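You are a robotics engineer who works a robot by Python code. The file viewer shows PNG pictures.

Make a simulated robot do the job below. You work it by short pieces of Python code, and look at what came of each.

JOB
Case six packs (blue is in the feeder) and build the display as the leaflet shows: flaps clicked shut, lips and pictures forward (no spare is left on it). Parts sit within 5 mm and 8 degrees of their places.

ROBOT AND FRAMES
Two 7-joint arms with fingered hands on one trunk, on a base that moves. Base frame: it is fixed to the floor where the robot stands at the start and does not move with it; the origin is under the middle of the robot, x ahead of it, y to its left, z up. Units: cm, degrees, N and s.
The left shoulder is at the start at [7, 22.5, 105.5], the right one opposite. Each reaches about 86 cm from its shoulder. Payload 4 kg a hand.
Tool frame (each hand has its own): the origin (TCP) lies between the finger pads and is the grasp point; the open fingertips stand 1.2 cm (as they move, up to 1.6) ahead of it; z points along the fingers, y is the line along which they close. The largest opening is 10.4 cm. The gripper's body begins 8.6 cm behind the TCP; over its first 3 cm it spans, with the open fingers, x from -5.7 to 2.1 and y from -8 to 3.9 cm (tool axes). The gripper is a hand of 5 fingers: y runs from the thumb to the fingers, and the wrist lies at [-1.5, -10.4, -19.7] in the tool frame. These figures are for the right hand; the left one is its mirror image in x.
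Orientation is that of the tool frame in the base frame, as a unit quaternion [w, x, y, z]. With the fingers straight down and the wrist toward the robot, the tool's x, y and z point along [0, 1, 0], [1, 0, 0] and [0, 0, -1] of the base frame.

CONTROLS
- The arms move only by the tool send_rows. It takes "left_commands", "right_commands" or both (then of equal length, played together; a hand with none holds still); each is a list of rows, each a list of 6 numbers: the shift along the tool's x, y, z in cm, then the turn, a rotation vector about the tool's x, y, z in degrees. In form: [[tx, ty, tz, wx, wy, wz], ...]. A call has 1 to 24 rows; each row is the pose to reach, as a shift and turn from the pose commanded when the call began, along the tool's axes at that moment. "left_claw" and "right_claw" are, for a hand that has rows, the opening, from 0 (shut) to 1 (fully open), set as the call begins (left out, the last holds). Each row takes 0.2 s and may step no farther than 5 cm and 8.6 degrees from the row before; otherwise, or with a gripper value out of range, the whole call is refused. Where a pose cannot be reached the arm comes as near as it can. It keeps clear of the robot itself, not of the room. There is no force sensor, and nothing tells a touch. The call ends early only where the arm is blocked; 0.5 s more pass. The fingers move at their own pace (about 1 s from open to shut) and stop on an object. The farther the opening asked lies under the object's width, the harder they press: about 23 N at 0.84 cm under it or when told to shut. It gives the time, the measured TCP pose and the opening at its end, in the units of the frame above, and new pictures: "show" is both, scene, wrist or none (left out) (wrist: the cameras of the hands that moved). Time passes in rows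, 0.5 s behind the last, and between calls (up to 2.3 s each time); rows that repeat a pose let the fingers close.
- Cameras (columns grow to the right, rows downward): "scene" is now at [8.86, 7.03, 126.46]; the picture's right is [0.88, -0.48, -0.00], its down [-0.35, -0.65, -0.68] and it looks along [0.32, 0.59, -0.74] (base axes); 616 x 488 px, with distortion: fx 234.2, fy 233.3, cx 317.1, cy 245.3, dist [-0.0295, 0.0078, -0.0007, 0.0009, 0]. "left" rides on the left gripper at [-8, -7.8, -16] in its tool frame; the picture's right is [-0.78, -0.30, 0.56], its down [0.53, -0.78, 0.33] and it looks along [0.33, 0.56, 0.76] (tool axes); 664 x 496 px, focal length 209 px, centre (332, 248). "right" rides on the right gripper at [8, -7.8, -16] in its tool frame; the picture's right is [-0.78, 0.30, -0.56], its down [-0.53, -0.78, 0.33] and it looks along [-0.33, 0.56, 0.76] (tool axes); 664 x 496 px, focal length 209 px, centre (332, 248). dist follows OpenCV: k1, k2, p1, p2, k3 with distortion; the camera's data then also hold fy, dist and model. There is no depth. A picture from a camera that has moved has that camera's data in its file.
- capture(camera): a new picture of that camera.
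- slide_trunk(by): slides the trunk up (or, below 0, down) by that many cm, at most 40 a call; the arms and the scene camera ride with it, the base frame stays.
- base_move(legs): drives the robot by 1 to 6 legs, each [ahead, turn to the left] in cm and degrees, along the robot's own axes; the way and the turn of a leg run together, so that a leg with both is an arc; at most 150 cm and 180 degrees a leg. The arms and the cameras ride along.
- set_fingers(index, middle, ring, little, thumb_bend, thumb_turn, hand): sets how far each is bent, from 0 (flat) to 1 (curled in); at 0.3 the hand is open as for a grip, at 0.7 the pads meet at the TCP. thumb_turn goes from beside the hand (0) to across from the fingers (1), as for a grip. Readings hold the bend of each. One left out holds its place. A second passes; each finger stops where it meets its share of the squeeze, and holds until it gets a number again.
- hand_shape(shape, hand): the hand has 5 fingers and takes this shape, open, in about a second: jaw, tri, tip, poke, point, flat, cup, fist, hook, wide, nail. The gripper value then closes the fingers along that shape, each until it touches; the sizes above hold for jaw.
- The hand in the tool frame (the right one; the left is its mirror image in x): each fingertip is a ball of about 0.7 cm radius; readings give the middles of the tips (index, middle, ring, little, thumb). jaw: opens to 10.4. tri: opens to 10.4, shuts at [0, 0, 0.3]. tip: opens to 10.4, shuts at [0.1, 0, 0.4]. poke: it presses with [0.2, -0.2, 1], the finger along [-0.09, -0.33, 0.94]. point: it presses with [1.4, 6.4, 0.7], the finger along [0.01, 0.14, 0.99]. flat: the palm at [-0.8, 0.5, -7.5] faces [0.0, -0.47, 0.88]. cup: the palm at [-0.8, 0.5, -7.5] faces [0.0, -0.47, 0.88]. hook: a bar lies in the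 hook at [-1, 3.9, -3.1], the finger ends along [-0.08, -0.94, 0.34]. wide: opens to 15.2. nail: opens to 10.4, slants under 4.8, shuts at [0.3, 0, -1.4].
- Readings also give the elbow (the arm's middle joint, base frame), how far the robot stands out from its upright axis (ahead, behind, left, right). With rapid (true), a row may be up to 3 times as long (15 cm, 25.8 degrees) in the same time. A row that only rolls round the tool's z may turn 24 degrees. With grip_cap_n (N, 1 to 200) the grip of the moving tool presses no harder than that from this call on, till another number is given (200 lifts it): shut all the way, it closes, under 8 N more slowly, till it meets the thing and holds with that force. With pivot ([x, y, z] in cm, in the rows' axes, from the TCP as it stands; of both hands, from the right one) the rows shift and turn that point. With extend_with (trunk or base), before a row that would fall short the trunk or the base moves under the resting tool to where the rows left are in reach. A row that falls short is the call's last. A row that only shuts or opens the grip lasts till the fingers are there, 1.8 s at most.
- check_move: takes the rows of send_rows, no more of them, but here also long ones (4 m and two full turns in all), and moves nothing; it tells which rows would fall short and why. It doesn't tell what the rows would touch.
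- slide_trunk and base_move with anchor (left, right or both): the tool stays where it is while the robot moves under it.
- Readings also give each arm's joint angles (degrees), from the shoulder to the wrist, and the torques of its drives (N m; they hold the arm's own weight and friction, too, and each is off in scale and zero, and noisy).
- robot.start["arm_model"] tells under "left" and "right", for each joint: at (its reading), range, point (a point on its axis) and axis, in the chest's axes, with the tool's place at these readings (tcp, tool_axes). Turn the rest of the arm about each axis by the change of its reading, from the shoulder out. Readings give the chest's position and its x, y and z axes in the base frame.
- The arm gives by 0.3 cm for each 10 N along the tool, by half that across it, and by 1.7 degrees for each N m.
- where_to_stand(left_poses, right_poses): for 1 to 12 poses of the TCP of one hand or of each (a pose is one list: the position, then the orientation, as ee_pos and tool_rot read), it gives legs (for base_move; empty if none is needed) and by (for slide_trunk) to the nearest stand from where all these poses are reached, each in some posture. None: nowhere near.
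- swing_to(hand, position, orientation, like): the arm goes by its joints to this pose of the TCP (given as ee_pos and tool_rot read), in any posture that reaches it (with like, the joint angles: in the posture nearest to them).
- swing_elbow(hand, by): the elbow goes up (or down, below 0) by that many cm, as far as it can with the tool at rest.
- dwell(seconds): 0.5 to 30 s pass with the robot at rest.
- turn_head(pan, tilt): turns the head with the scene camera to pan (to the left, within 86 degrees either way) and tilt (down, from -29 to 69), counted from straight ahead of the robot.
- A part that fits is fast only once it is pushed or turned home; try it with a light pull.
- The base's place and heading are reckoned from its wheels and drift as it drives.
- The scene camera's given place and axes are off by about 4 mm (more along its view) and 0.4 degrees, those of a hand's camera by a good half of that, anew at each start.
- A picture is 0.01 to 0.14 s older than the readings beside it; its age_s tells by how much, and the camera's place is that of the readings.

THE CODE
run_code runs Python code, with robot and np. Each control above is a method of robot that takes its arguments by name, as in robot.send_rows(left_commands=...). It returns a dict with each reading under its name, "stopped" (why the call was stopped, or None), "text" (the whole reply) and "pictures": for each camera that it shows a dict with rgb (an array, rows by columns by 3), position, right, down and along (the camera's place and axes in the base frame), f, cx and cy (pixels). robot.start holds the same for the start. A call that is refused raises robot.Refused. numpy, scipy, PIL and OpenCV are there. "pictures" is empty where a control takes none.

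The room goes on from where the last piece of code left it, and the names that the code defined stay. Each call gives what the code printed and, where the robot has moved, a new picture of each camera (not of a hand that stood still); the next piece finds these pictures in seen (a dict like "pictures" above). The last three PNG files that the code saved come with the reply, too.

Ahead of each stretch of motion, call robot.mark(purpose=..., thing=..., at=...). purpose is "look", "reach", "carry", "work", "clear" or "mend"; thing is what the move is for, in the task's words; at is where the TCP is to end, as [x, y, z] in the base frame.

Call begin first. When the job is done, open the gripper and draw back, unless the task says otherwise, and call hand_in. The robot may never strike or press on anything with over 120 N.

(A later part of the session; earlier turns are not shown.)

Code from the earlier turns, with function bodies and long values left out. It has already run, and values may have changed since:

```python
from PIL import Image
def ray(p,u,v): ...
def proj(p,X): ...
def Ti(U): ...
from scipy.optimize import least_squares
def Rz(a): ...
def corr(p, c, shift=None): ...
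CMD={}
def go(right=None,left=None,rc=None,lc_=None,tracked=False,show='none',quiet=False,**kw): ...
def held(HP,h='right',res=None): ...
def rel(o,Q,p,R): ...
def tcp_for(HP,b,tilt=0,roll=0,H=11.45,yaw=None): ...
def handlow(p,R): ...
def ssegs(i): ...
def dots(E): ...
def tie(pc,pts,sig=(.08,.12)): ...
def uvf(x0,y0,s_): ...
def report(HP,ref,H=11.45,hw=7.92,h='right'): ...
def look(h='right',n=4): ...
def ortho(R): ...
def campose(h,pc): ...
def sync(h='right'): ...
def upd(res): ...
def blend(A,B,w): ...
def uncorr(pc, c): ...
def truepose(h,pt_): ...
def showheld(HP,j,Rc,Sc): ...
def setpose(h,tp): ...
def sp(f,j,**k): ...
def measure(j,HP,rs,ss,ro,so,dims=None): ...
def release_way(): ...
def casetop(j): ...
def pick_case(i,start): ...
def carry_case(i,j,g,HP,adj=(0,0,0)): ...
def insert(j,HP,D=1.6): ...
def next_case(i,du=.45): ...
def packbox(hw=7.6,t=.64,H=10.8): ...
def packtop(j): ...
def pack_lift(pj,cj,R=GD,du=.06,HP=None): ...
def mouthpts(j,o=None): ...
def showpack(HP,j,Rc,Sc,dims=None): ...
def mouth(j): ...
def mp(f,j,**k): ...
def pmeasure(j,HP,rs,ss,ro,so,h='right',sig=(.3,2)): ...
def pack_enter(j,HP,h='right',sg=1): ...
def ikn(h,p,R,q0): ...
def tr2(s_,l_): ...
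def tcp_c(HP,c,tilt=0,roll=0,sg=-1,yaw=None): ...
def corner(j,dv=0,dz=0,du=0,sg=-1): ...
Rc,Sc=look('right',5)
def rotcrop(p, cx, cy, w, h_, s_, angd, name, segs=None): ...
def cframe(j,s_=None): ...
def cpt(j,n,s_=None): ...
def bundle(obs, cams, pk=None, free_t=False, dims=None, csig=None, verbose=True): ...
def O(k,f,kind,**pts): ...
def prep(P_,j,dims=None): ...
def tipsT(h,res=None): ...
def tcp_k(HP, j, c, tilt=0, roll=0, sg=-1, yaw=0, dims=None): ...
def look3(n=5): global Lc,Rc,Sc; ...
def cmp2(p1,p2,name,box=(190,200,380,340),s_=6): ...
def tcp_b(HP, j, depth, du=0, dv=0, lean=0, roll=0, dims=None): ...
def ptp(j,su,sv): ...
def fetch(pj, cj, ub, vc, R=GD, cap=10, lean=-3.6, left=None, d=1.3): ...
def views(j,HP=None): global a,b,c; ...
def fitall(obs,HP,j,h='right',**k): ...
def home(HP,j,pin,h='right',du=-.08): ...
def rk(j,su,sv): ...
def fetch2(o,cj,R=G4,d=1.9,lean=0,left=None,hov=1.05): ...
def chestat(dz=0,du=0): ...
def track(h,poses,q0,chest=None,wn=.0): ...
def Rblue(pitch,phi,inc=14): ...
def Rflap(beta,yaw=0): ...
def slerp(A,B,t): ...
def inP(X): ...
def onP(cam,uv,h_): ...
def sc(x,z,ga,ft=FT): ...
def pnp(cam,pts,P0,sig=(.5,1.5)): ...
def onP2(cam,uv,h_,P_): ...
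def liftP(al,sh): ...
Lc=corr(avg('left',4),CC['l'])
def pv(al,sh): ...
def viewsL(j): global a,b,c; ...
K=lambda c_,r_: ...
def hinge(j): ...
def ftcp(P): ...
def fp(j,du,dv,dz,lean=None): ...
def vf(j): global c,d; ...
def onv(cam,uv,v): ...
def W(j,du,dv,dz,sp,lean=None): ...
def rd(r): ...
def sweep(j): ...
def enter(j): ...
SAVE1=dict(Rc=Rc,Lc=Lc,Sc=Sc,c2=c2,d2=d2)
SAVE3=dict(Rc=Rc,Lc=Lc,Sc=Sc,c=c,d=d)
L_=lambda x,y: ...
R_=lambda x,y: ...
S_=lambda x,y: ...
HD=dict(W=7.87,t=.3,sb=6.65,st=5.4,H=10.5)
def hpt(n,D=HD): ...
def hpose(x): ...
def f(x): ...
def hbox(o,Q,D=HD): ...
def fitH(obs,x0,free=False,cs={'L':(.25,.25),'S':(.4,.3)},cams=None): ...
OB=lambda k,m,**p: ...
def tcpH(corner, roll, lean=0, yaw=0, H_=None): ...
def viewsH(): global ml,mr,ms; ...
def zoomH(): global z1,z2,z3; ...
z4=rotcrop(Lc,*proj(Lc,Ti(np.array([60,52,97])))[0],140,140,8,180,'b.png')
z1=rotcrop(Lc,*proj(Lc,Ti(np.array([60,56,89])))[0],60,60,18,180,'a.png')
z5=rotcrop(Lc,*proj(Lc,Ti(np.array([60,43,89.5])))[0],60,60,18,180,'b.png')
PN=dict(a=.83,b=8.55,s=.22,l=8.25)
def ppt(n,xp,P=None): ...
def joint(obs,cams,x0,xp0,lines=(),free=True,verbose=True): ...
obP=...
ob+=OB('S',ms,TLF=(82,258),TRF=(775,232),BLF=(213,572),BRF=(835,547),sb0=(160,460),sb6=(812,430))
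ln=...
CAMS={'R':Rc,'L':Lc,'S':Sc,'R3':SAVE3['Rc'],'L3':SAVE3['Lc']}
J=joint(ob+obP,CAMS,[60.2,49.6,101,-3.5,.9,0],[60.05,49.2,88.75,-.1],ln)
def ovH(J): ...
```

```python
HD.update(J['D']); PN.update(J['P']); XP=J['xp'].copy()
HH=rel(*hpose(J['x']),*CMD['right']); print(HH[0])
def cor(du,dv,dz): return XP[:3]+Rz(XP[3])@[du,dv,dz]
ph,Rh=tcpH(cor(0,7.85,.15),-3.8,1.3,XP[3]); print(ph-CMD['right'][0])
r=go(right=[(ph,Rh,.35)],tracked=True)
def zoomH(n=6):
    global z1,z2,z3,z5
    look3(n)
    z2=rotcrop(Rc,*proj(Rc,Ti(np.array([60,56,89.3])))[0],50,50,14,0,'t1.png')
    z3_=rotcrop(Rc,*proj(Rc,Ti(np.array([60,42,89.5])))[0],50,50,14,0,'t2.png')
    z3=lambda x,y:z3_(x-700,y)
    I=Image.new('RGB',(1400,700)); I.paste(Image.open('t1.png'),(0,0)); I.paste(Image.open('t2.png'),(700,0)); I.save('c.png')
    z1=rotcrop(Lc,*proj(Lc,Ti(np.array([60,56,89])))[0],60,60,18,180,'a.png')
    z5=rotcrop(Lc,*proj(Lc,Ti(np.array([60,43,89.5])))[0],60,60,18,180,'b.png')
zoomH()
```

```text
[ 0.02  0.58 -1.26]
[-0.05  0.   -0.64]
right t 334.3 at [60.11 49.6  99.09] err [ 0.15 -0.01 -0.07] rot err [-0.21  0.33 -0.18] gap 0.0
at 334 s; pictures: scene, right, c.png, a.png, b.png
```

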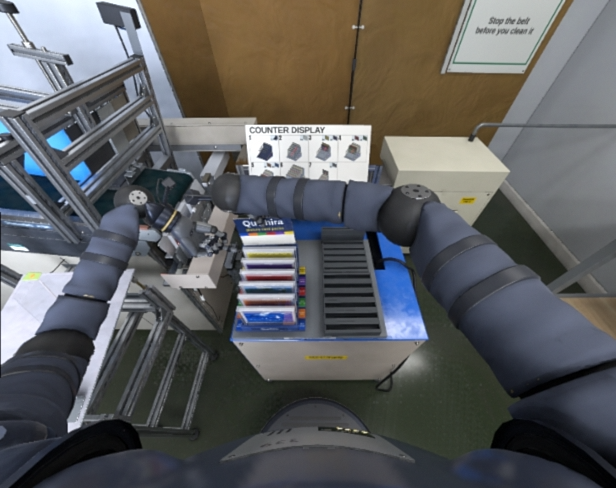

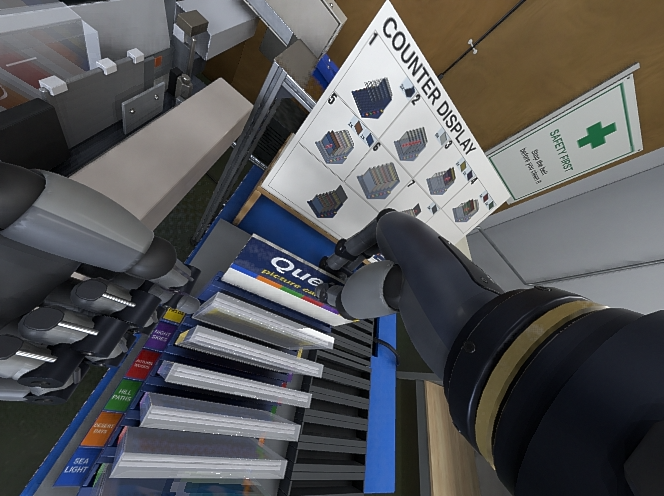

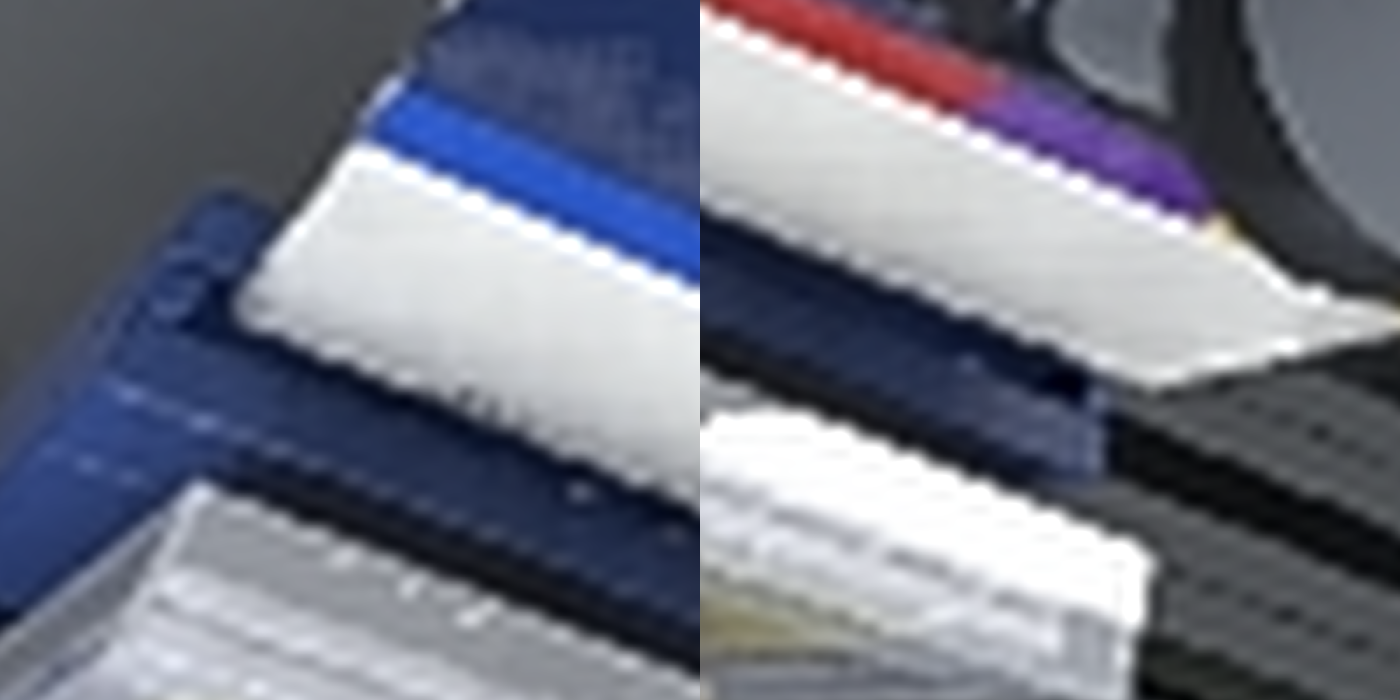

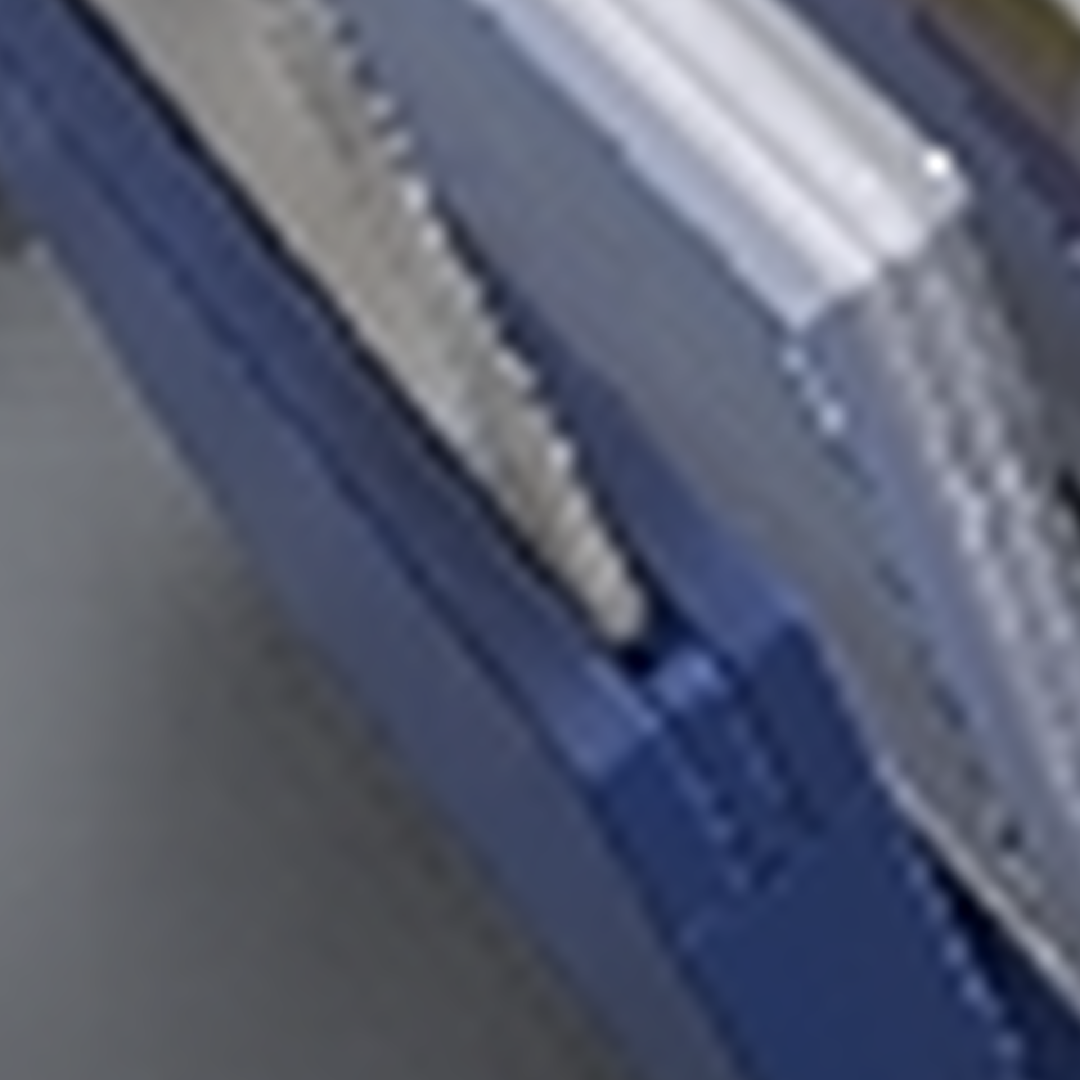

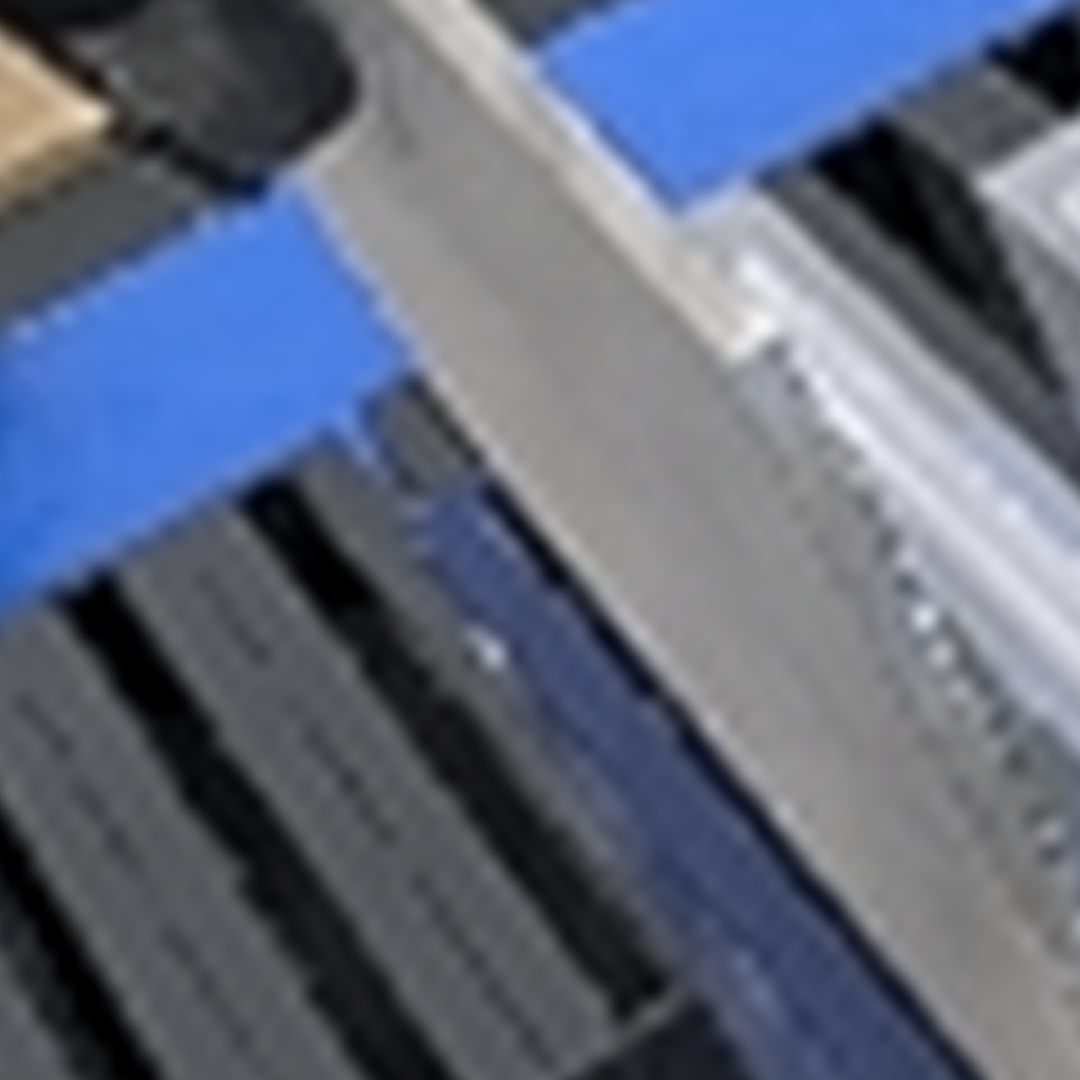

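```python
ob=OB('L',z1,BLB=(615,650),BLF=(650,625),pLF=(808,615),pLB=(595,785),qLB=(645,685),qLF=(697,643))+OB('L',z5,TLB=(735,362),TLF=(785,325),pRB=(412,512),qRB=(485,487))
ob+=OB('R',z2,BLF=(235,322),sb0=(357,135),pLF=(92,378),pLB=(215,180),qLF=(175,322))+OB('R',z3,BRF=(1150,392),pRF=(1095,488),qRF=(1080,403),sb4=(955,118),sb5=(1205,230))
ln=[('L','BLB','BRB',[z5(500,487),z5(800,835),z1(205,143),z1(425,405)]),('L','TRB','BRB',[z5(305,180),z5(410,350)]),('L','qLB','qRB',[z5(570,600),z5(810,885),z1(190,155),z1(490,520)])]
J2=joint(ob,{'R':Rc,'L':J['C']['L']|{'rgb':Lc['rgb']}},J['x'],XP,ln,free=False)
```

```text
hdr [ 60.3   49.53 100.19  -3.61   0.94  -0.5 ] panel [60.1  49.   88.66 -0.18] dims [10.97  8.01  6.65  5.91  0.28  0.85  8.48  0.22  8.13]
cams ['L'] [[-0.04 -0.03  0.16 -0.    0.    0.03]]
res [('R', 'pLB', [-0.8, 0.3])]
line res [-0.4  0.4 -0.2  0.2 -0.1 -0.  -0.1  0.1 -0.4 -0.5]
left corner rel slot centre [0.06 7.83 0.07] right corner [-0.02 -8.15  1.08] slot half len 8.13
at 334 s; pictures: none, as the robot has not moved
```

```python
XP=J2['xp'].copy(); HH=rel(*hpose(J2['x']),*CMD['right'])
w=[(*tcpH(cor(.01,7.85,-.02),-3.6,.94,XP[3]),.3),(*tcpH(cor(.01,7.87,-.3),-3.6,.94,XP[3]),.15),(*tcpH(cor(.01,8.0,-.5),-3.0,.94,XP[3]),.15)]
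r=go(right=w,tracked=True)
print(np.round(r['right_joint torques'],1),r['right_fingertips'])
zoomH()
```

```text
right t 335.7 at [60.2  49.64 98.48] err [ 0.24 -0.03 -0.03] rot err [-0.43  0.32 -0.07] gap 0.0
[16.2 -1.2  6.2  0.4 -0.9  0.3  0.1] [[0.84, 0.59, 0.51], [-0.95, 0.7, 0.4], [-2.48, -0.48, -6.44], [-3.65, -0.62, -7.02], [0.07, -0.65, 0.27]]
at 336 s; pictures: scene, right, c.png, a.png, b.png
```

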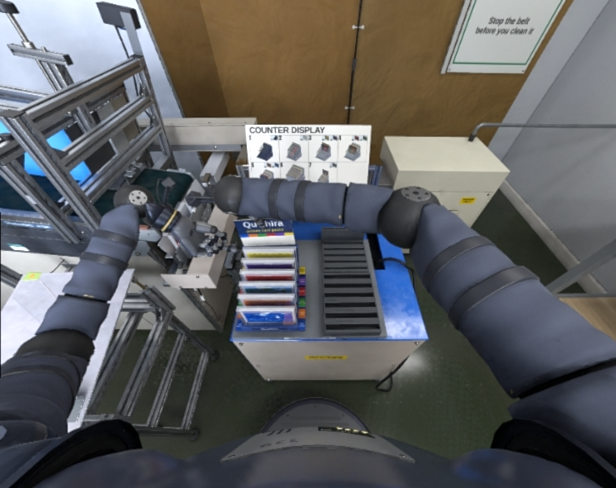

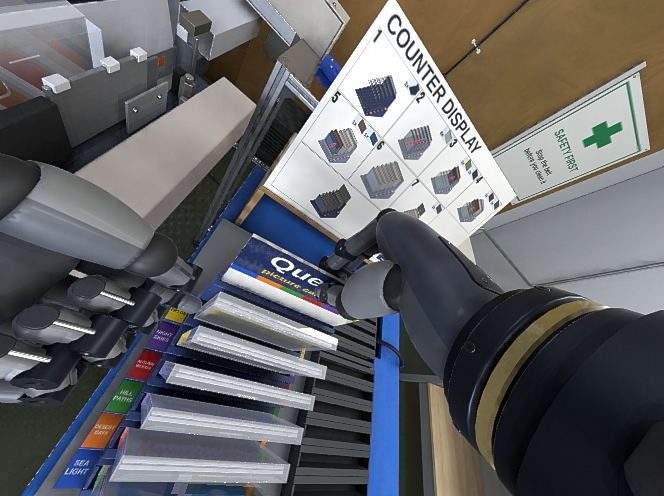

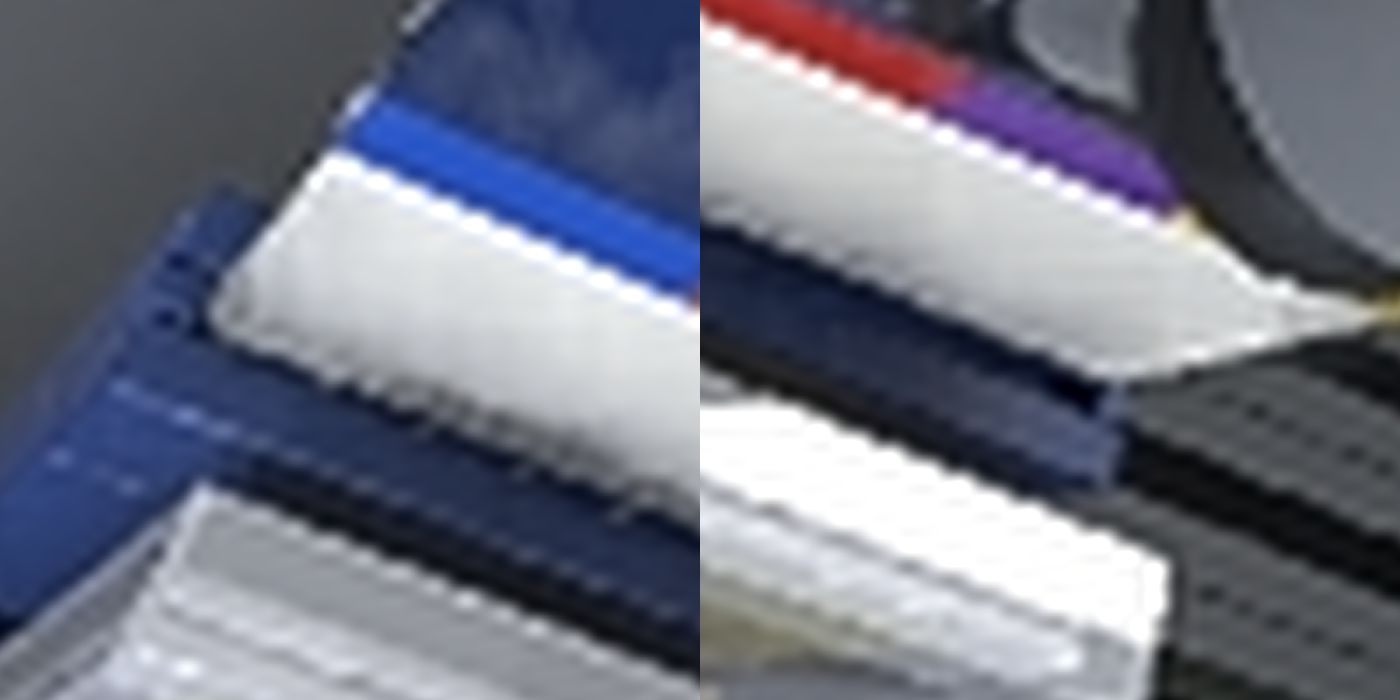

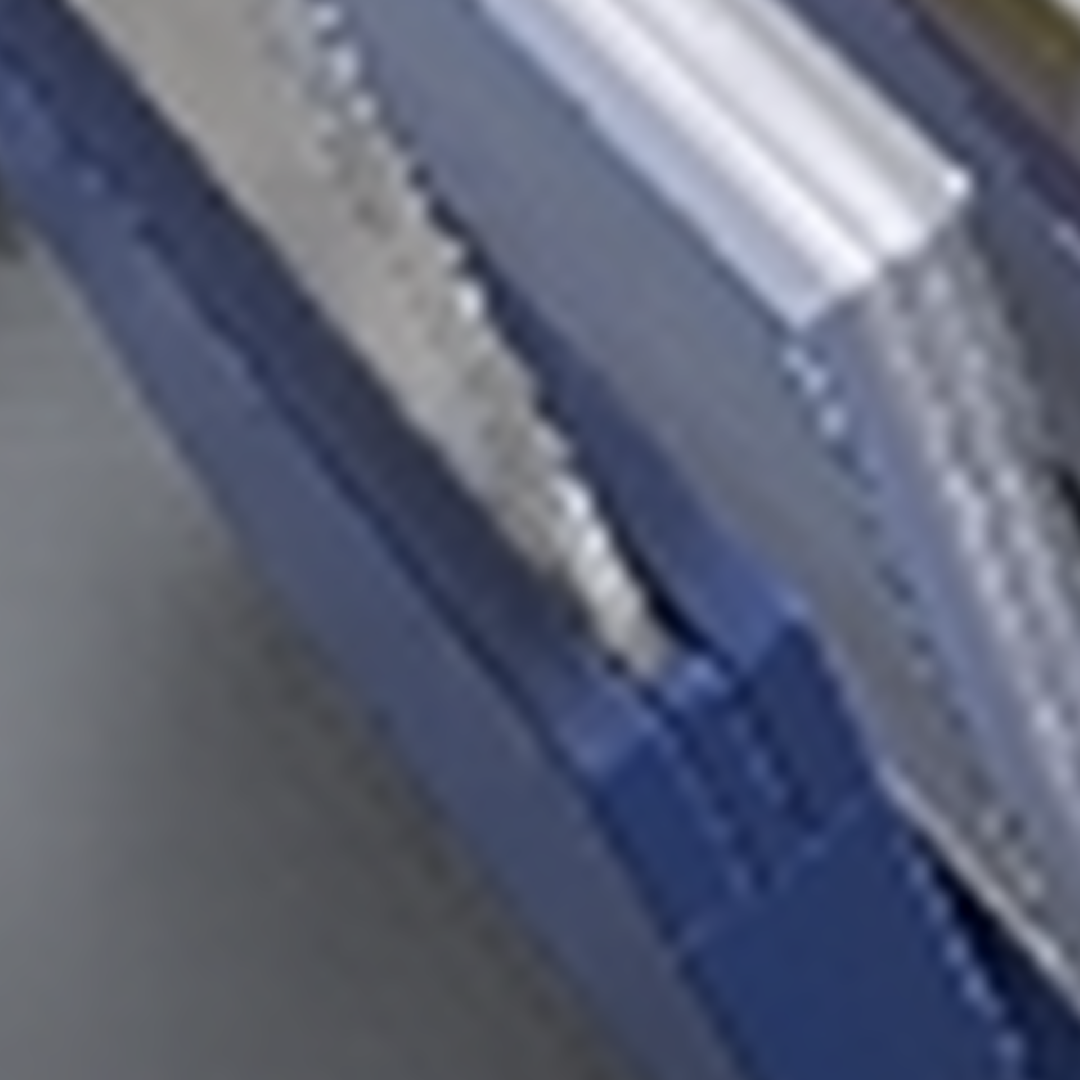

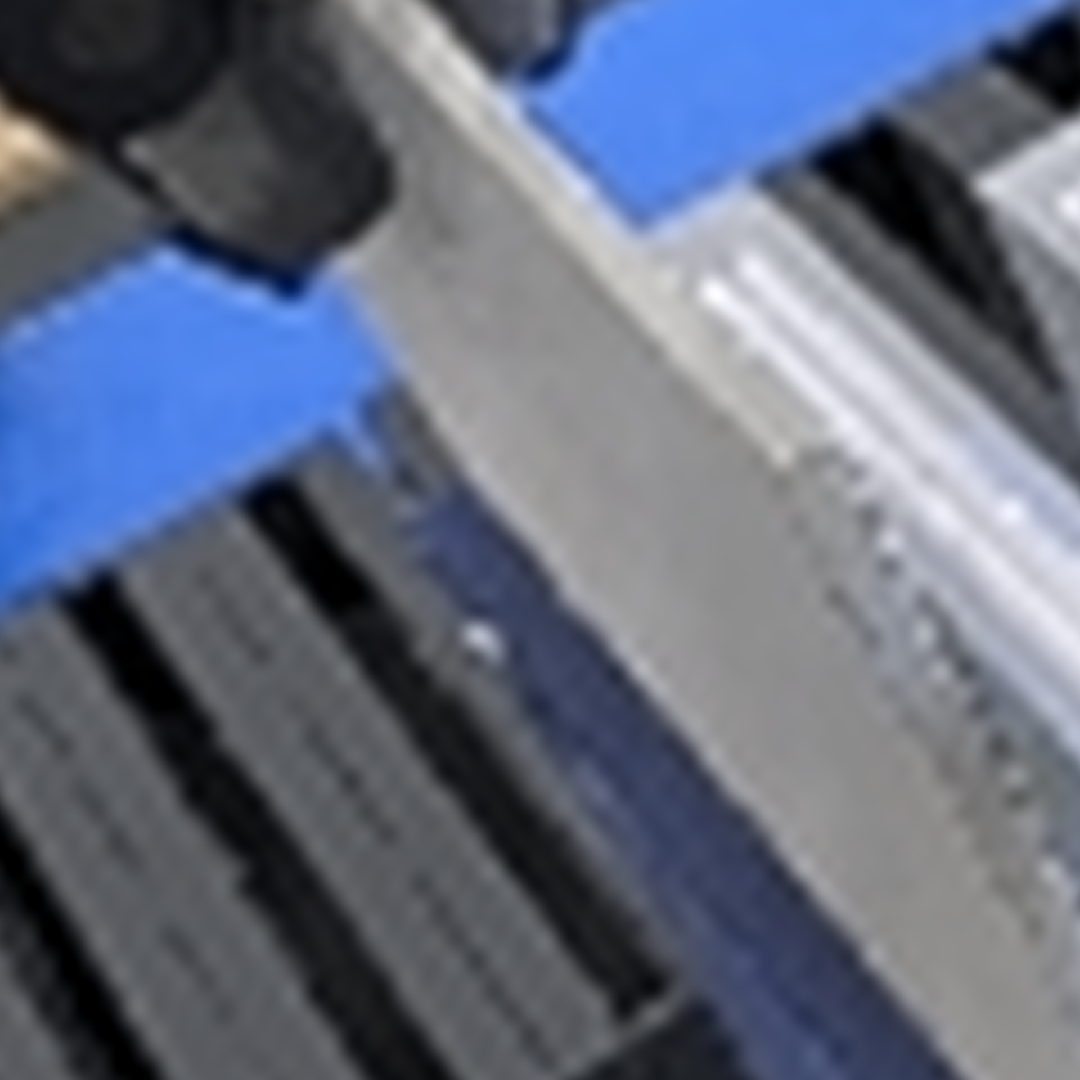

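```python
ob=OB('L',z1,pLF=(808,615),pLB=(595,785))+OB('L',z5,TLB=(785,472),TLF=(835,437),pRB=(412,512))
ob+=OB('R',z2,sb0=(330,145),pLF=(97,380),pLB=(218,180))+OB('R',z3,BRF=(1112,385),pRF=(1112,490),qRF=(1093,410),sb4=(925,112),sb5=(1172,222))
mr=rotcrop(Rc,*proj(Rc,Ti(np.array([60,49.5,93])))[0],200,170,6,0,'c.png')
ln=[('L','BLB','BRB',[z5(490,505),z5(620,665),z5(770,840),z5(900,1010)]),('L','TRB','BRB',[z5(355,280),z5(420,400)]),('L','TLB','TRB',[z5(460,140),z5(620,300)]),('L','TLF','BLF',[z1(420,185),z1(545,415),z1(640,600)]),
    ('R','BLF','BRF',[z3(860,290),z3(1000,342)]),('R','TLF','BLF',[z2(222,285)]),('R','sb0','sb6',[z2(500,222),z2(680,303),z3(720,28)])]
J3=joint(ob,{'R':Rc,'L':J2['C']['L']|{'rgb':Lc['rgb']}},J2['x'],XP,ln,free=False)
print(rel(*hpose(J3['x']),*CMD['right'])[0],HH[0])
rotcrop(J3['C']['L'],*proj(Lc,Ti(np.array([60,51,89.5])))[0],100,110,11,180,'a.png',ovH(J3))
mr=rotcrop(Rc,*proj(Rc,Ti(np.array([60,49.5,93])))[0],170,130,8,0,'c.png',ovH(J3));
```

```text
hdr [60.34 49.55 99.79 -3.02  1.15 -0.02] panel [60.02 48.97 88.93 -0.09] dims [10.97  8.01  6.65  5.91  0.28  0.85  8.48  0.22  8.13]
cams ['L'] [[-0.04  0.22 -0.13 -0.05  0.09  0.04]]
res []
line res [-0.1 -0.2  0.1 -0.3 -0.5  0.1 -0.4  0.  -0.  -0.1  0.1  0.3 -0.   0.3  0.1  0.2  0.2]
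left corner rel slot centre [ 0.08  8.   -0.51] right corner [ 0.11 -8.    0.33] slot half len 8.13
[-0.15  0.5  -1.24] [-0.12  0.44 -0.99]
at 336 s; pictures: a.png, c.png
```

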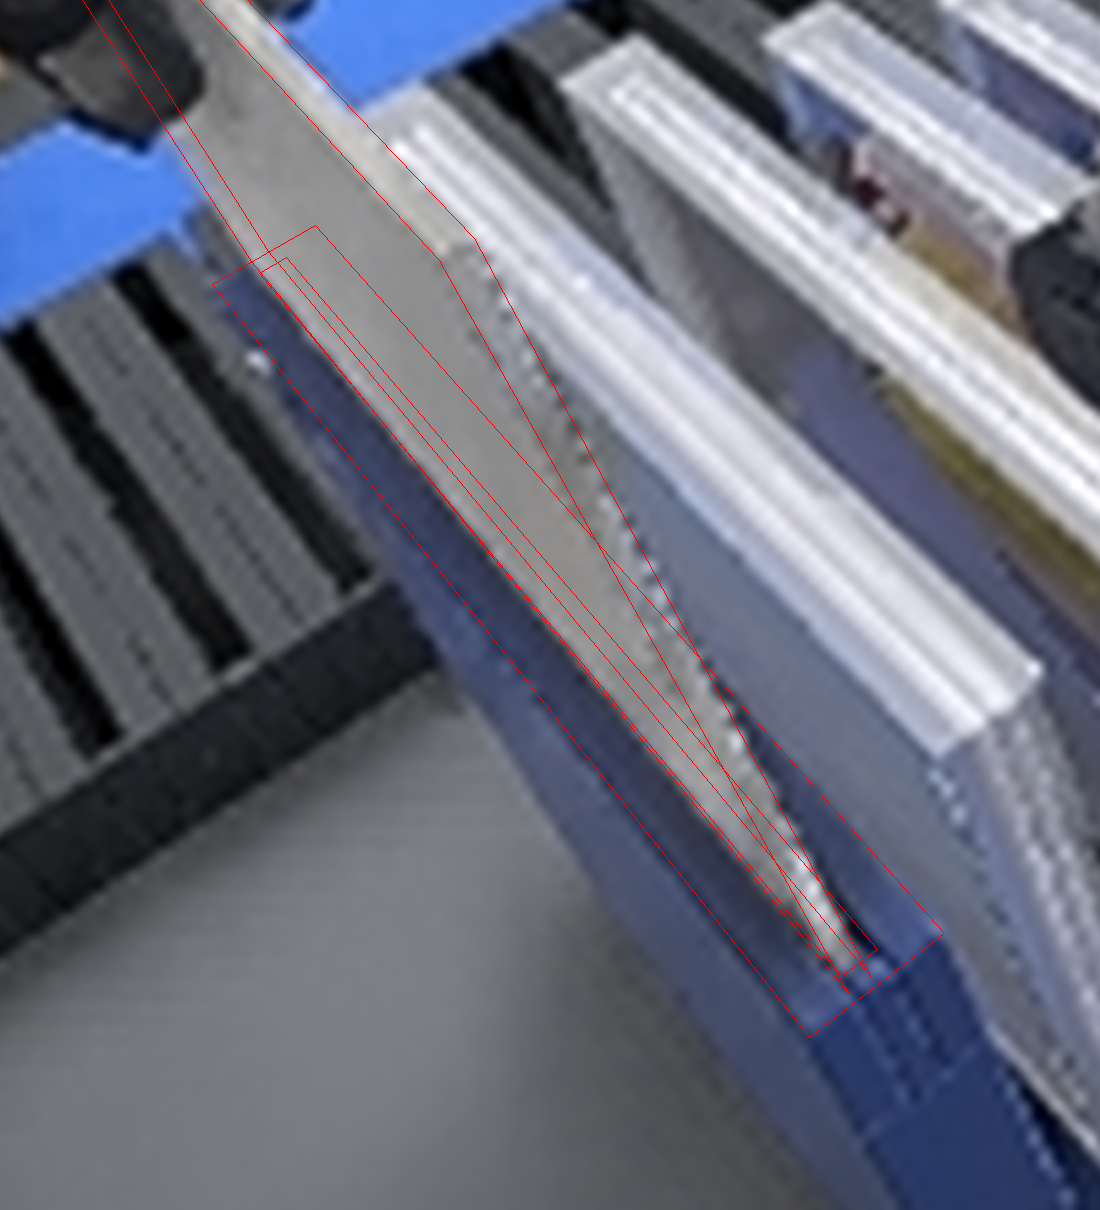

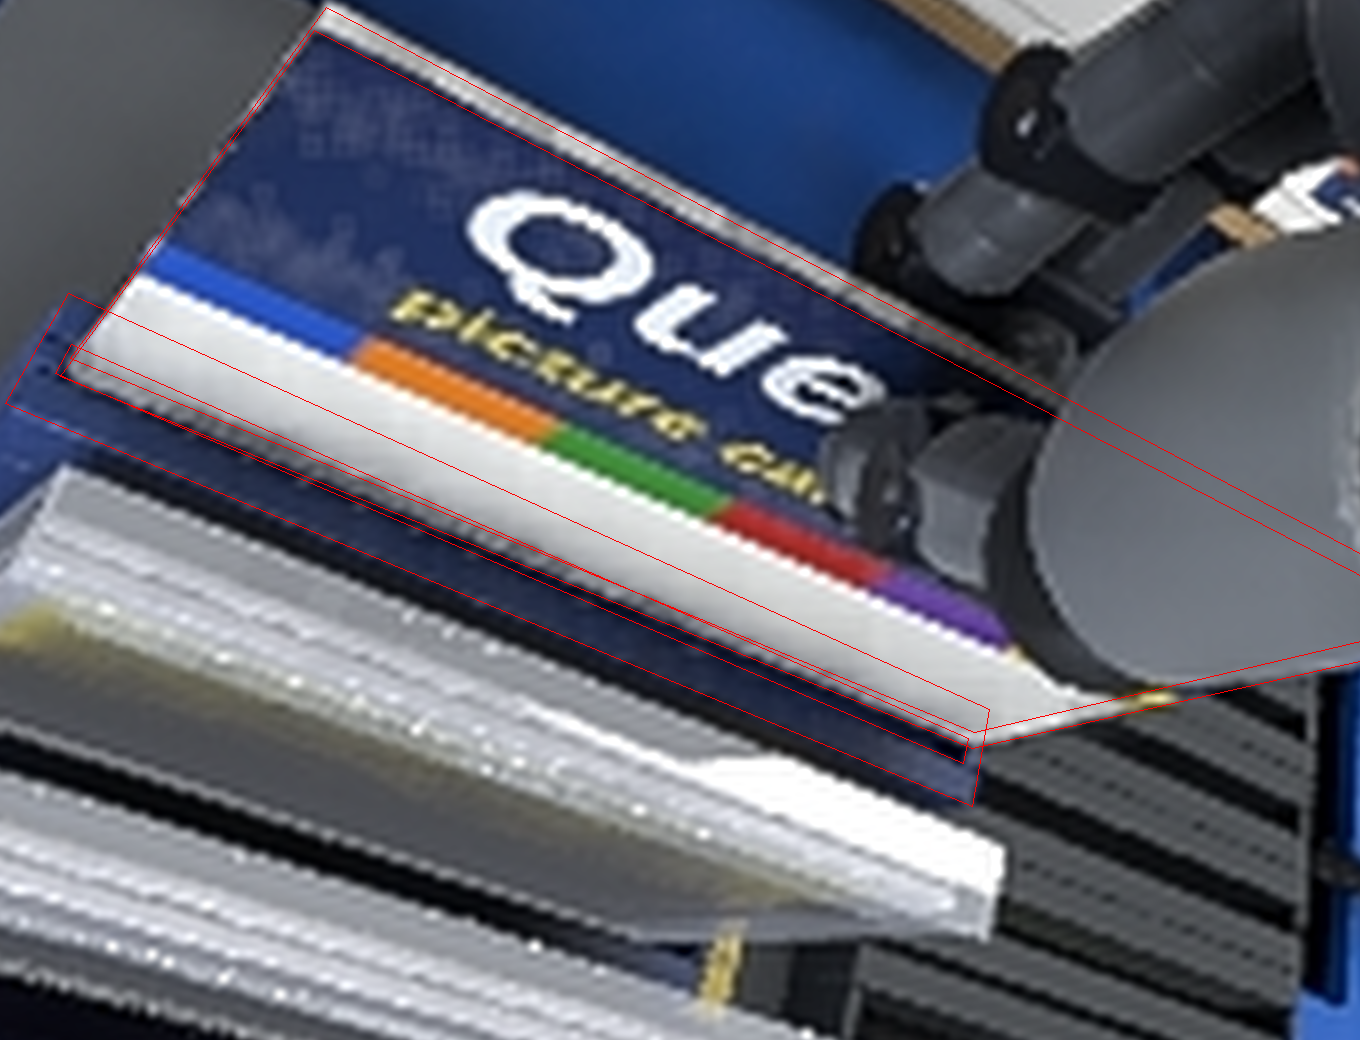

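```python
print('seam',onv(SAVE1['Rc'],SAVE1['c2'](457,983),40.65),onv(SAVE1['Rc'],SAVE1['c2'](511,833),40.65))
XP=J3['xp'].copy(); HH=rel(*hpose(J3['x']),*CMD['right'])
w=[(*tcpH(cor(-.01,8.0,-.5),-2.4,1.15,XP[3]),.15),(*tcpH(cor(-.01,8.0,-.6),0,1.0,XP[3]),.2,.8),(*tcpH(cor(-.01,8.0,-1.6),0,.6,XP[3]),.3)]
print([np.round(x[0]-CMD['right'][0],2) for x in w])
r=go(right=w,tracked=True)
print(np.round(r['right_joint torques'],1),r['right_fingertips'])
look3(5)
o,Q=held(HH); Jp=dict(J3); Jp['x']=np.r_[CMD['right'][0]+CMD['right'][1]@HH[0],0,.6,XP[3]]
ml=rotcrop(J3['C']['L']|{'rgb':Lc['rgb']},*proj(Lc,Ti(np.array([60,51,90.5])))[0],110,130,9,180,'a.png',ovH(Jp))
mr=rotcrop(Rc,*proj(Rc,Ti(np.array([60,49.5,92])))[0],170,130,8,0,'c.png',ovH(Jp));
```

```text
seam [59.21 40.65 86.62] [59.22 40.65 88.78]
[array([-0.1 , -0.11, -0.07]), array([-0.13, -0.52, -0.48]), array([-0.2 , -0.52, -1.49])]
right t 338.0 at [59.92 49.11 96.95] err [ 0.16 -0.04 -0.07] rot err [-0.37  0.39 -0.31] gap 0.0
[16.3 -1.6  6.5  0.8 -0.8  0.4  0.1] [[0.93, 0.59, 0.32], [-0.95, 0.7, 0.4], [-2.48, -0.48, -6.44], [-3.65, -0.62, -7.02], [0.07, -0.65, 0.27]]
at 338 s; pictures: scene, right, a.png, c.png
```

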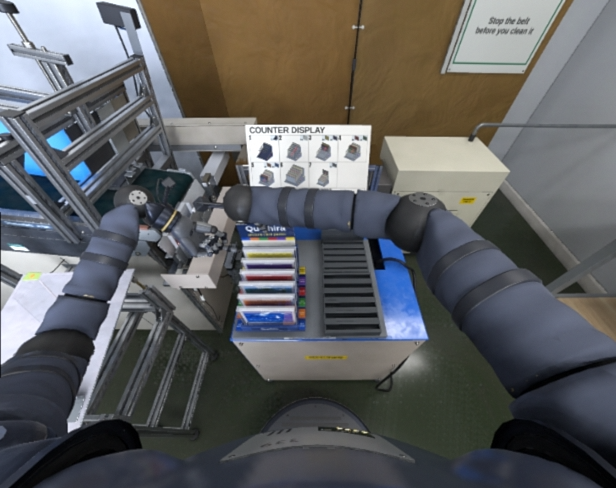

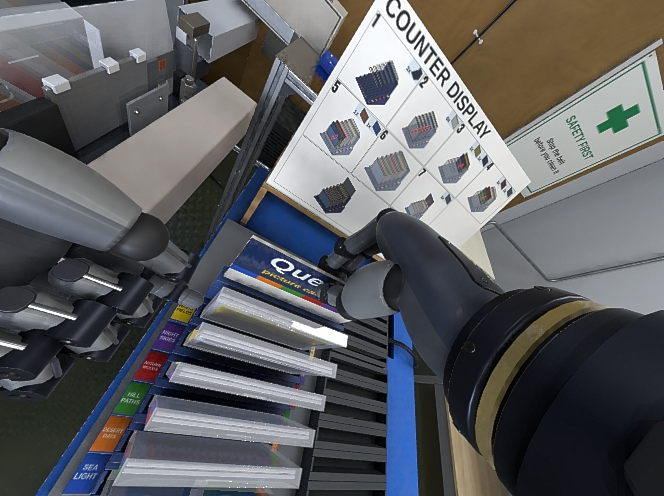

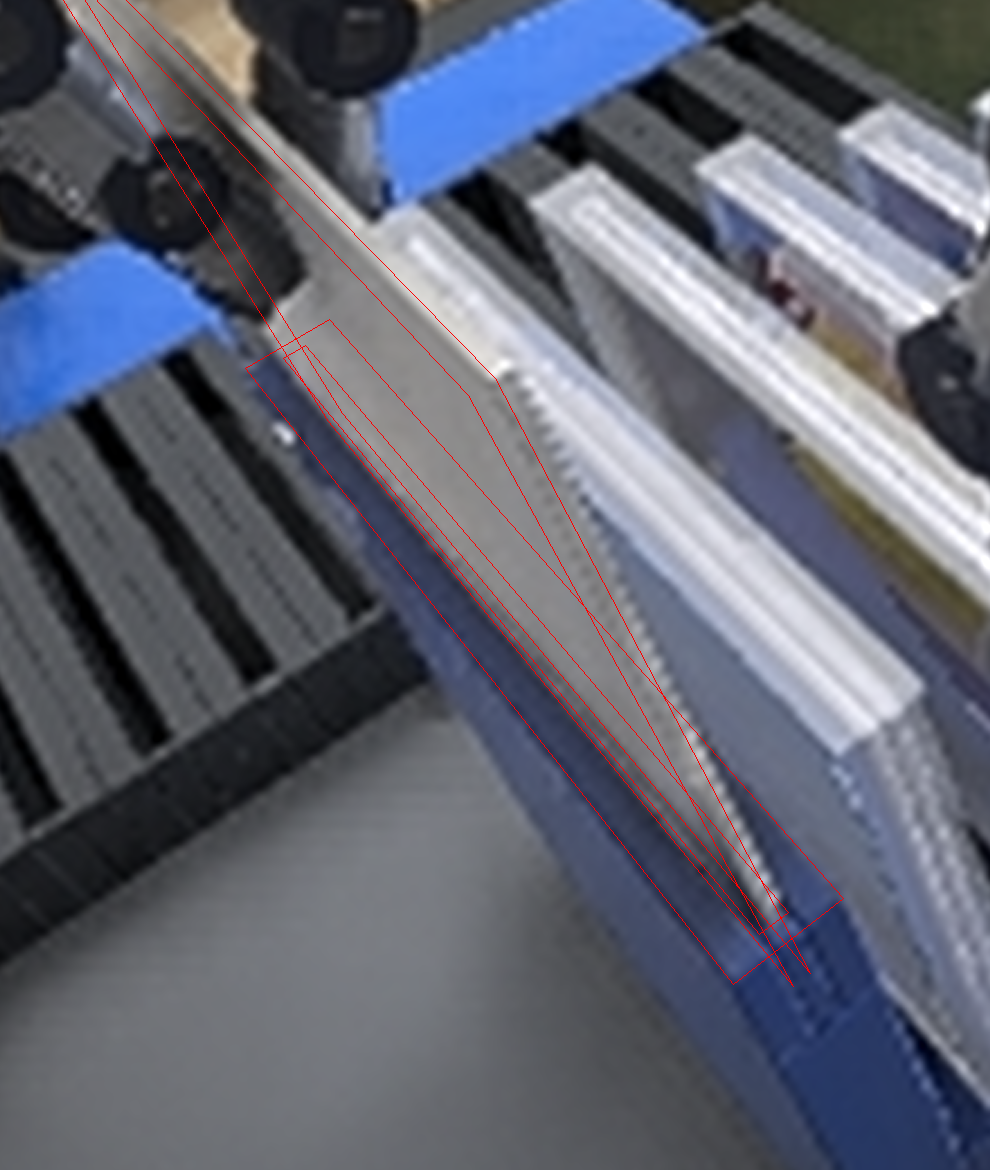

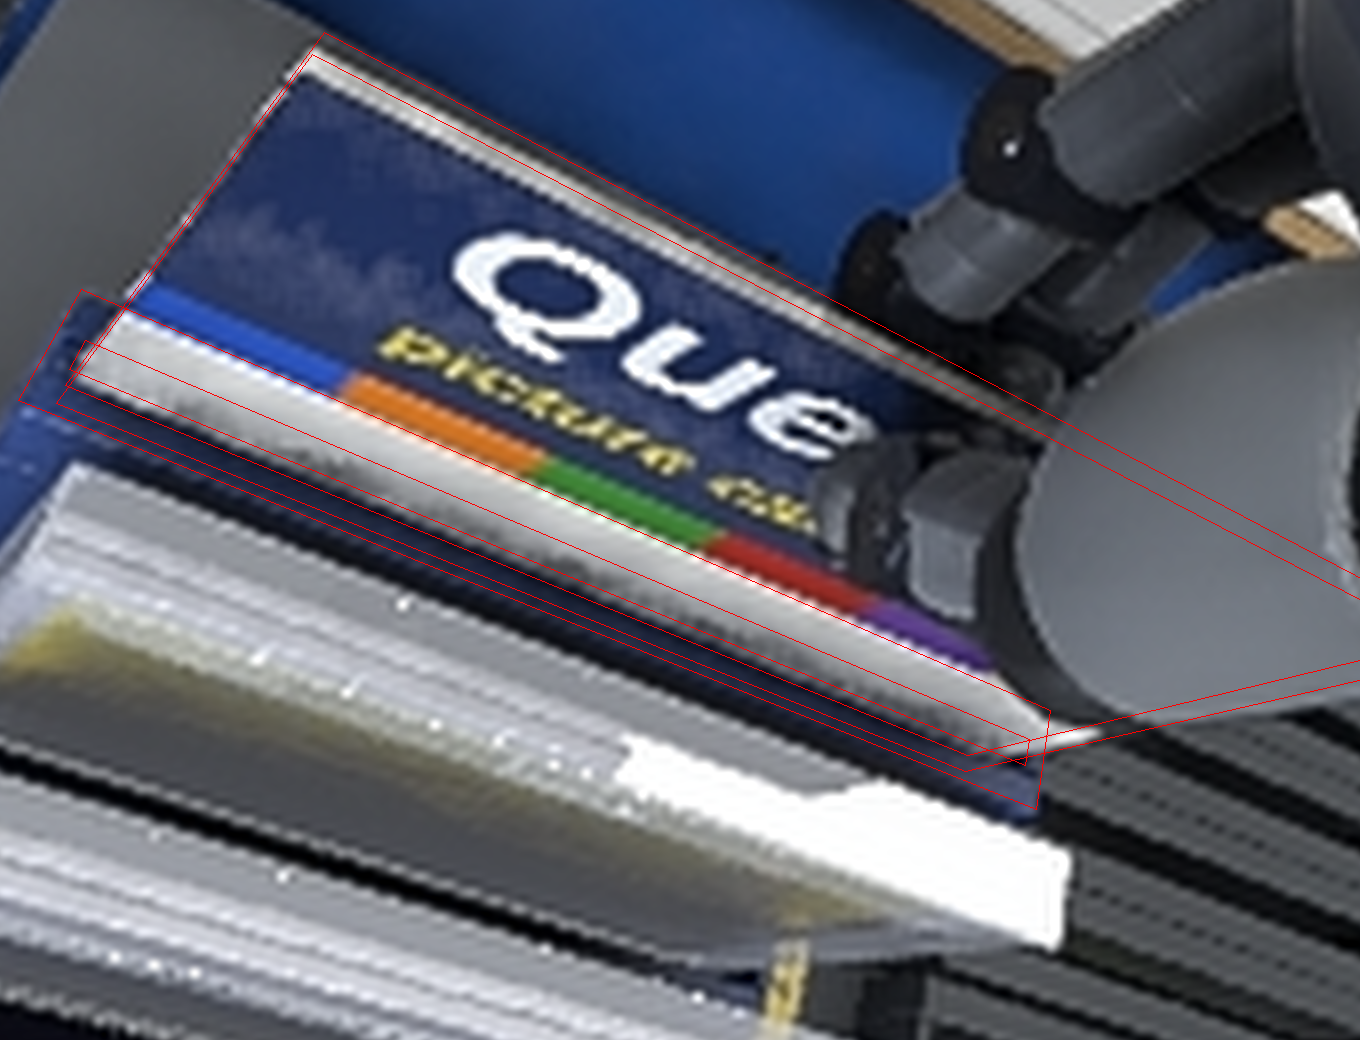

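```python
p0,R0=CMD['right']
r=go(right=[(p0+[.08,0,-.9],R0,.25)],tracked=True)
print(np.round(r['right_joint torques'],1),r['right_fingertips'])
look3(5)
ml=rotcrop(Lc,*proj(Lc,Ti(np.array([60,51,92.5])))[0],130,150,8,180,'a.png')
mr=rotcrop(Rc,*proj(Rc,Ti(np.array([60,49.5,92])))[0],170,130,8,0,'c.png')
ms=rotcrop(Sc,*proj(Sc,Ti(np.array([60,49,91])))[0],85,80,12,0,'b.png')
```

```text
right t 339.3 at [59.85 49.11 96.26] err [ 0.01 -0.04  0.14] rot err [-0.31  0.29 -0.31] gap 0.0
[15.2 -1.2  6.   1.  -0.6  0.2  0. ] [[0.93, 0.59, 0.32], [-0.95, 0.7, 0.4], [-2.48, -0.48, -6.44], [-3.65, -0.62, -7.02], [0.07, -0.65, 0.27]]
at 339 s; pictures: scene, right, a.png, c.png, b.png
```

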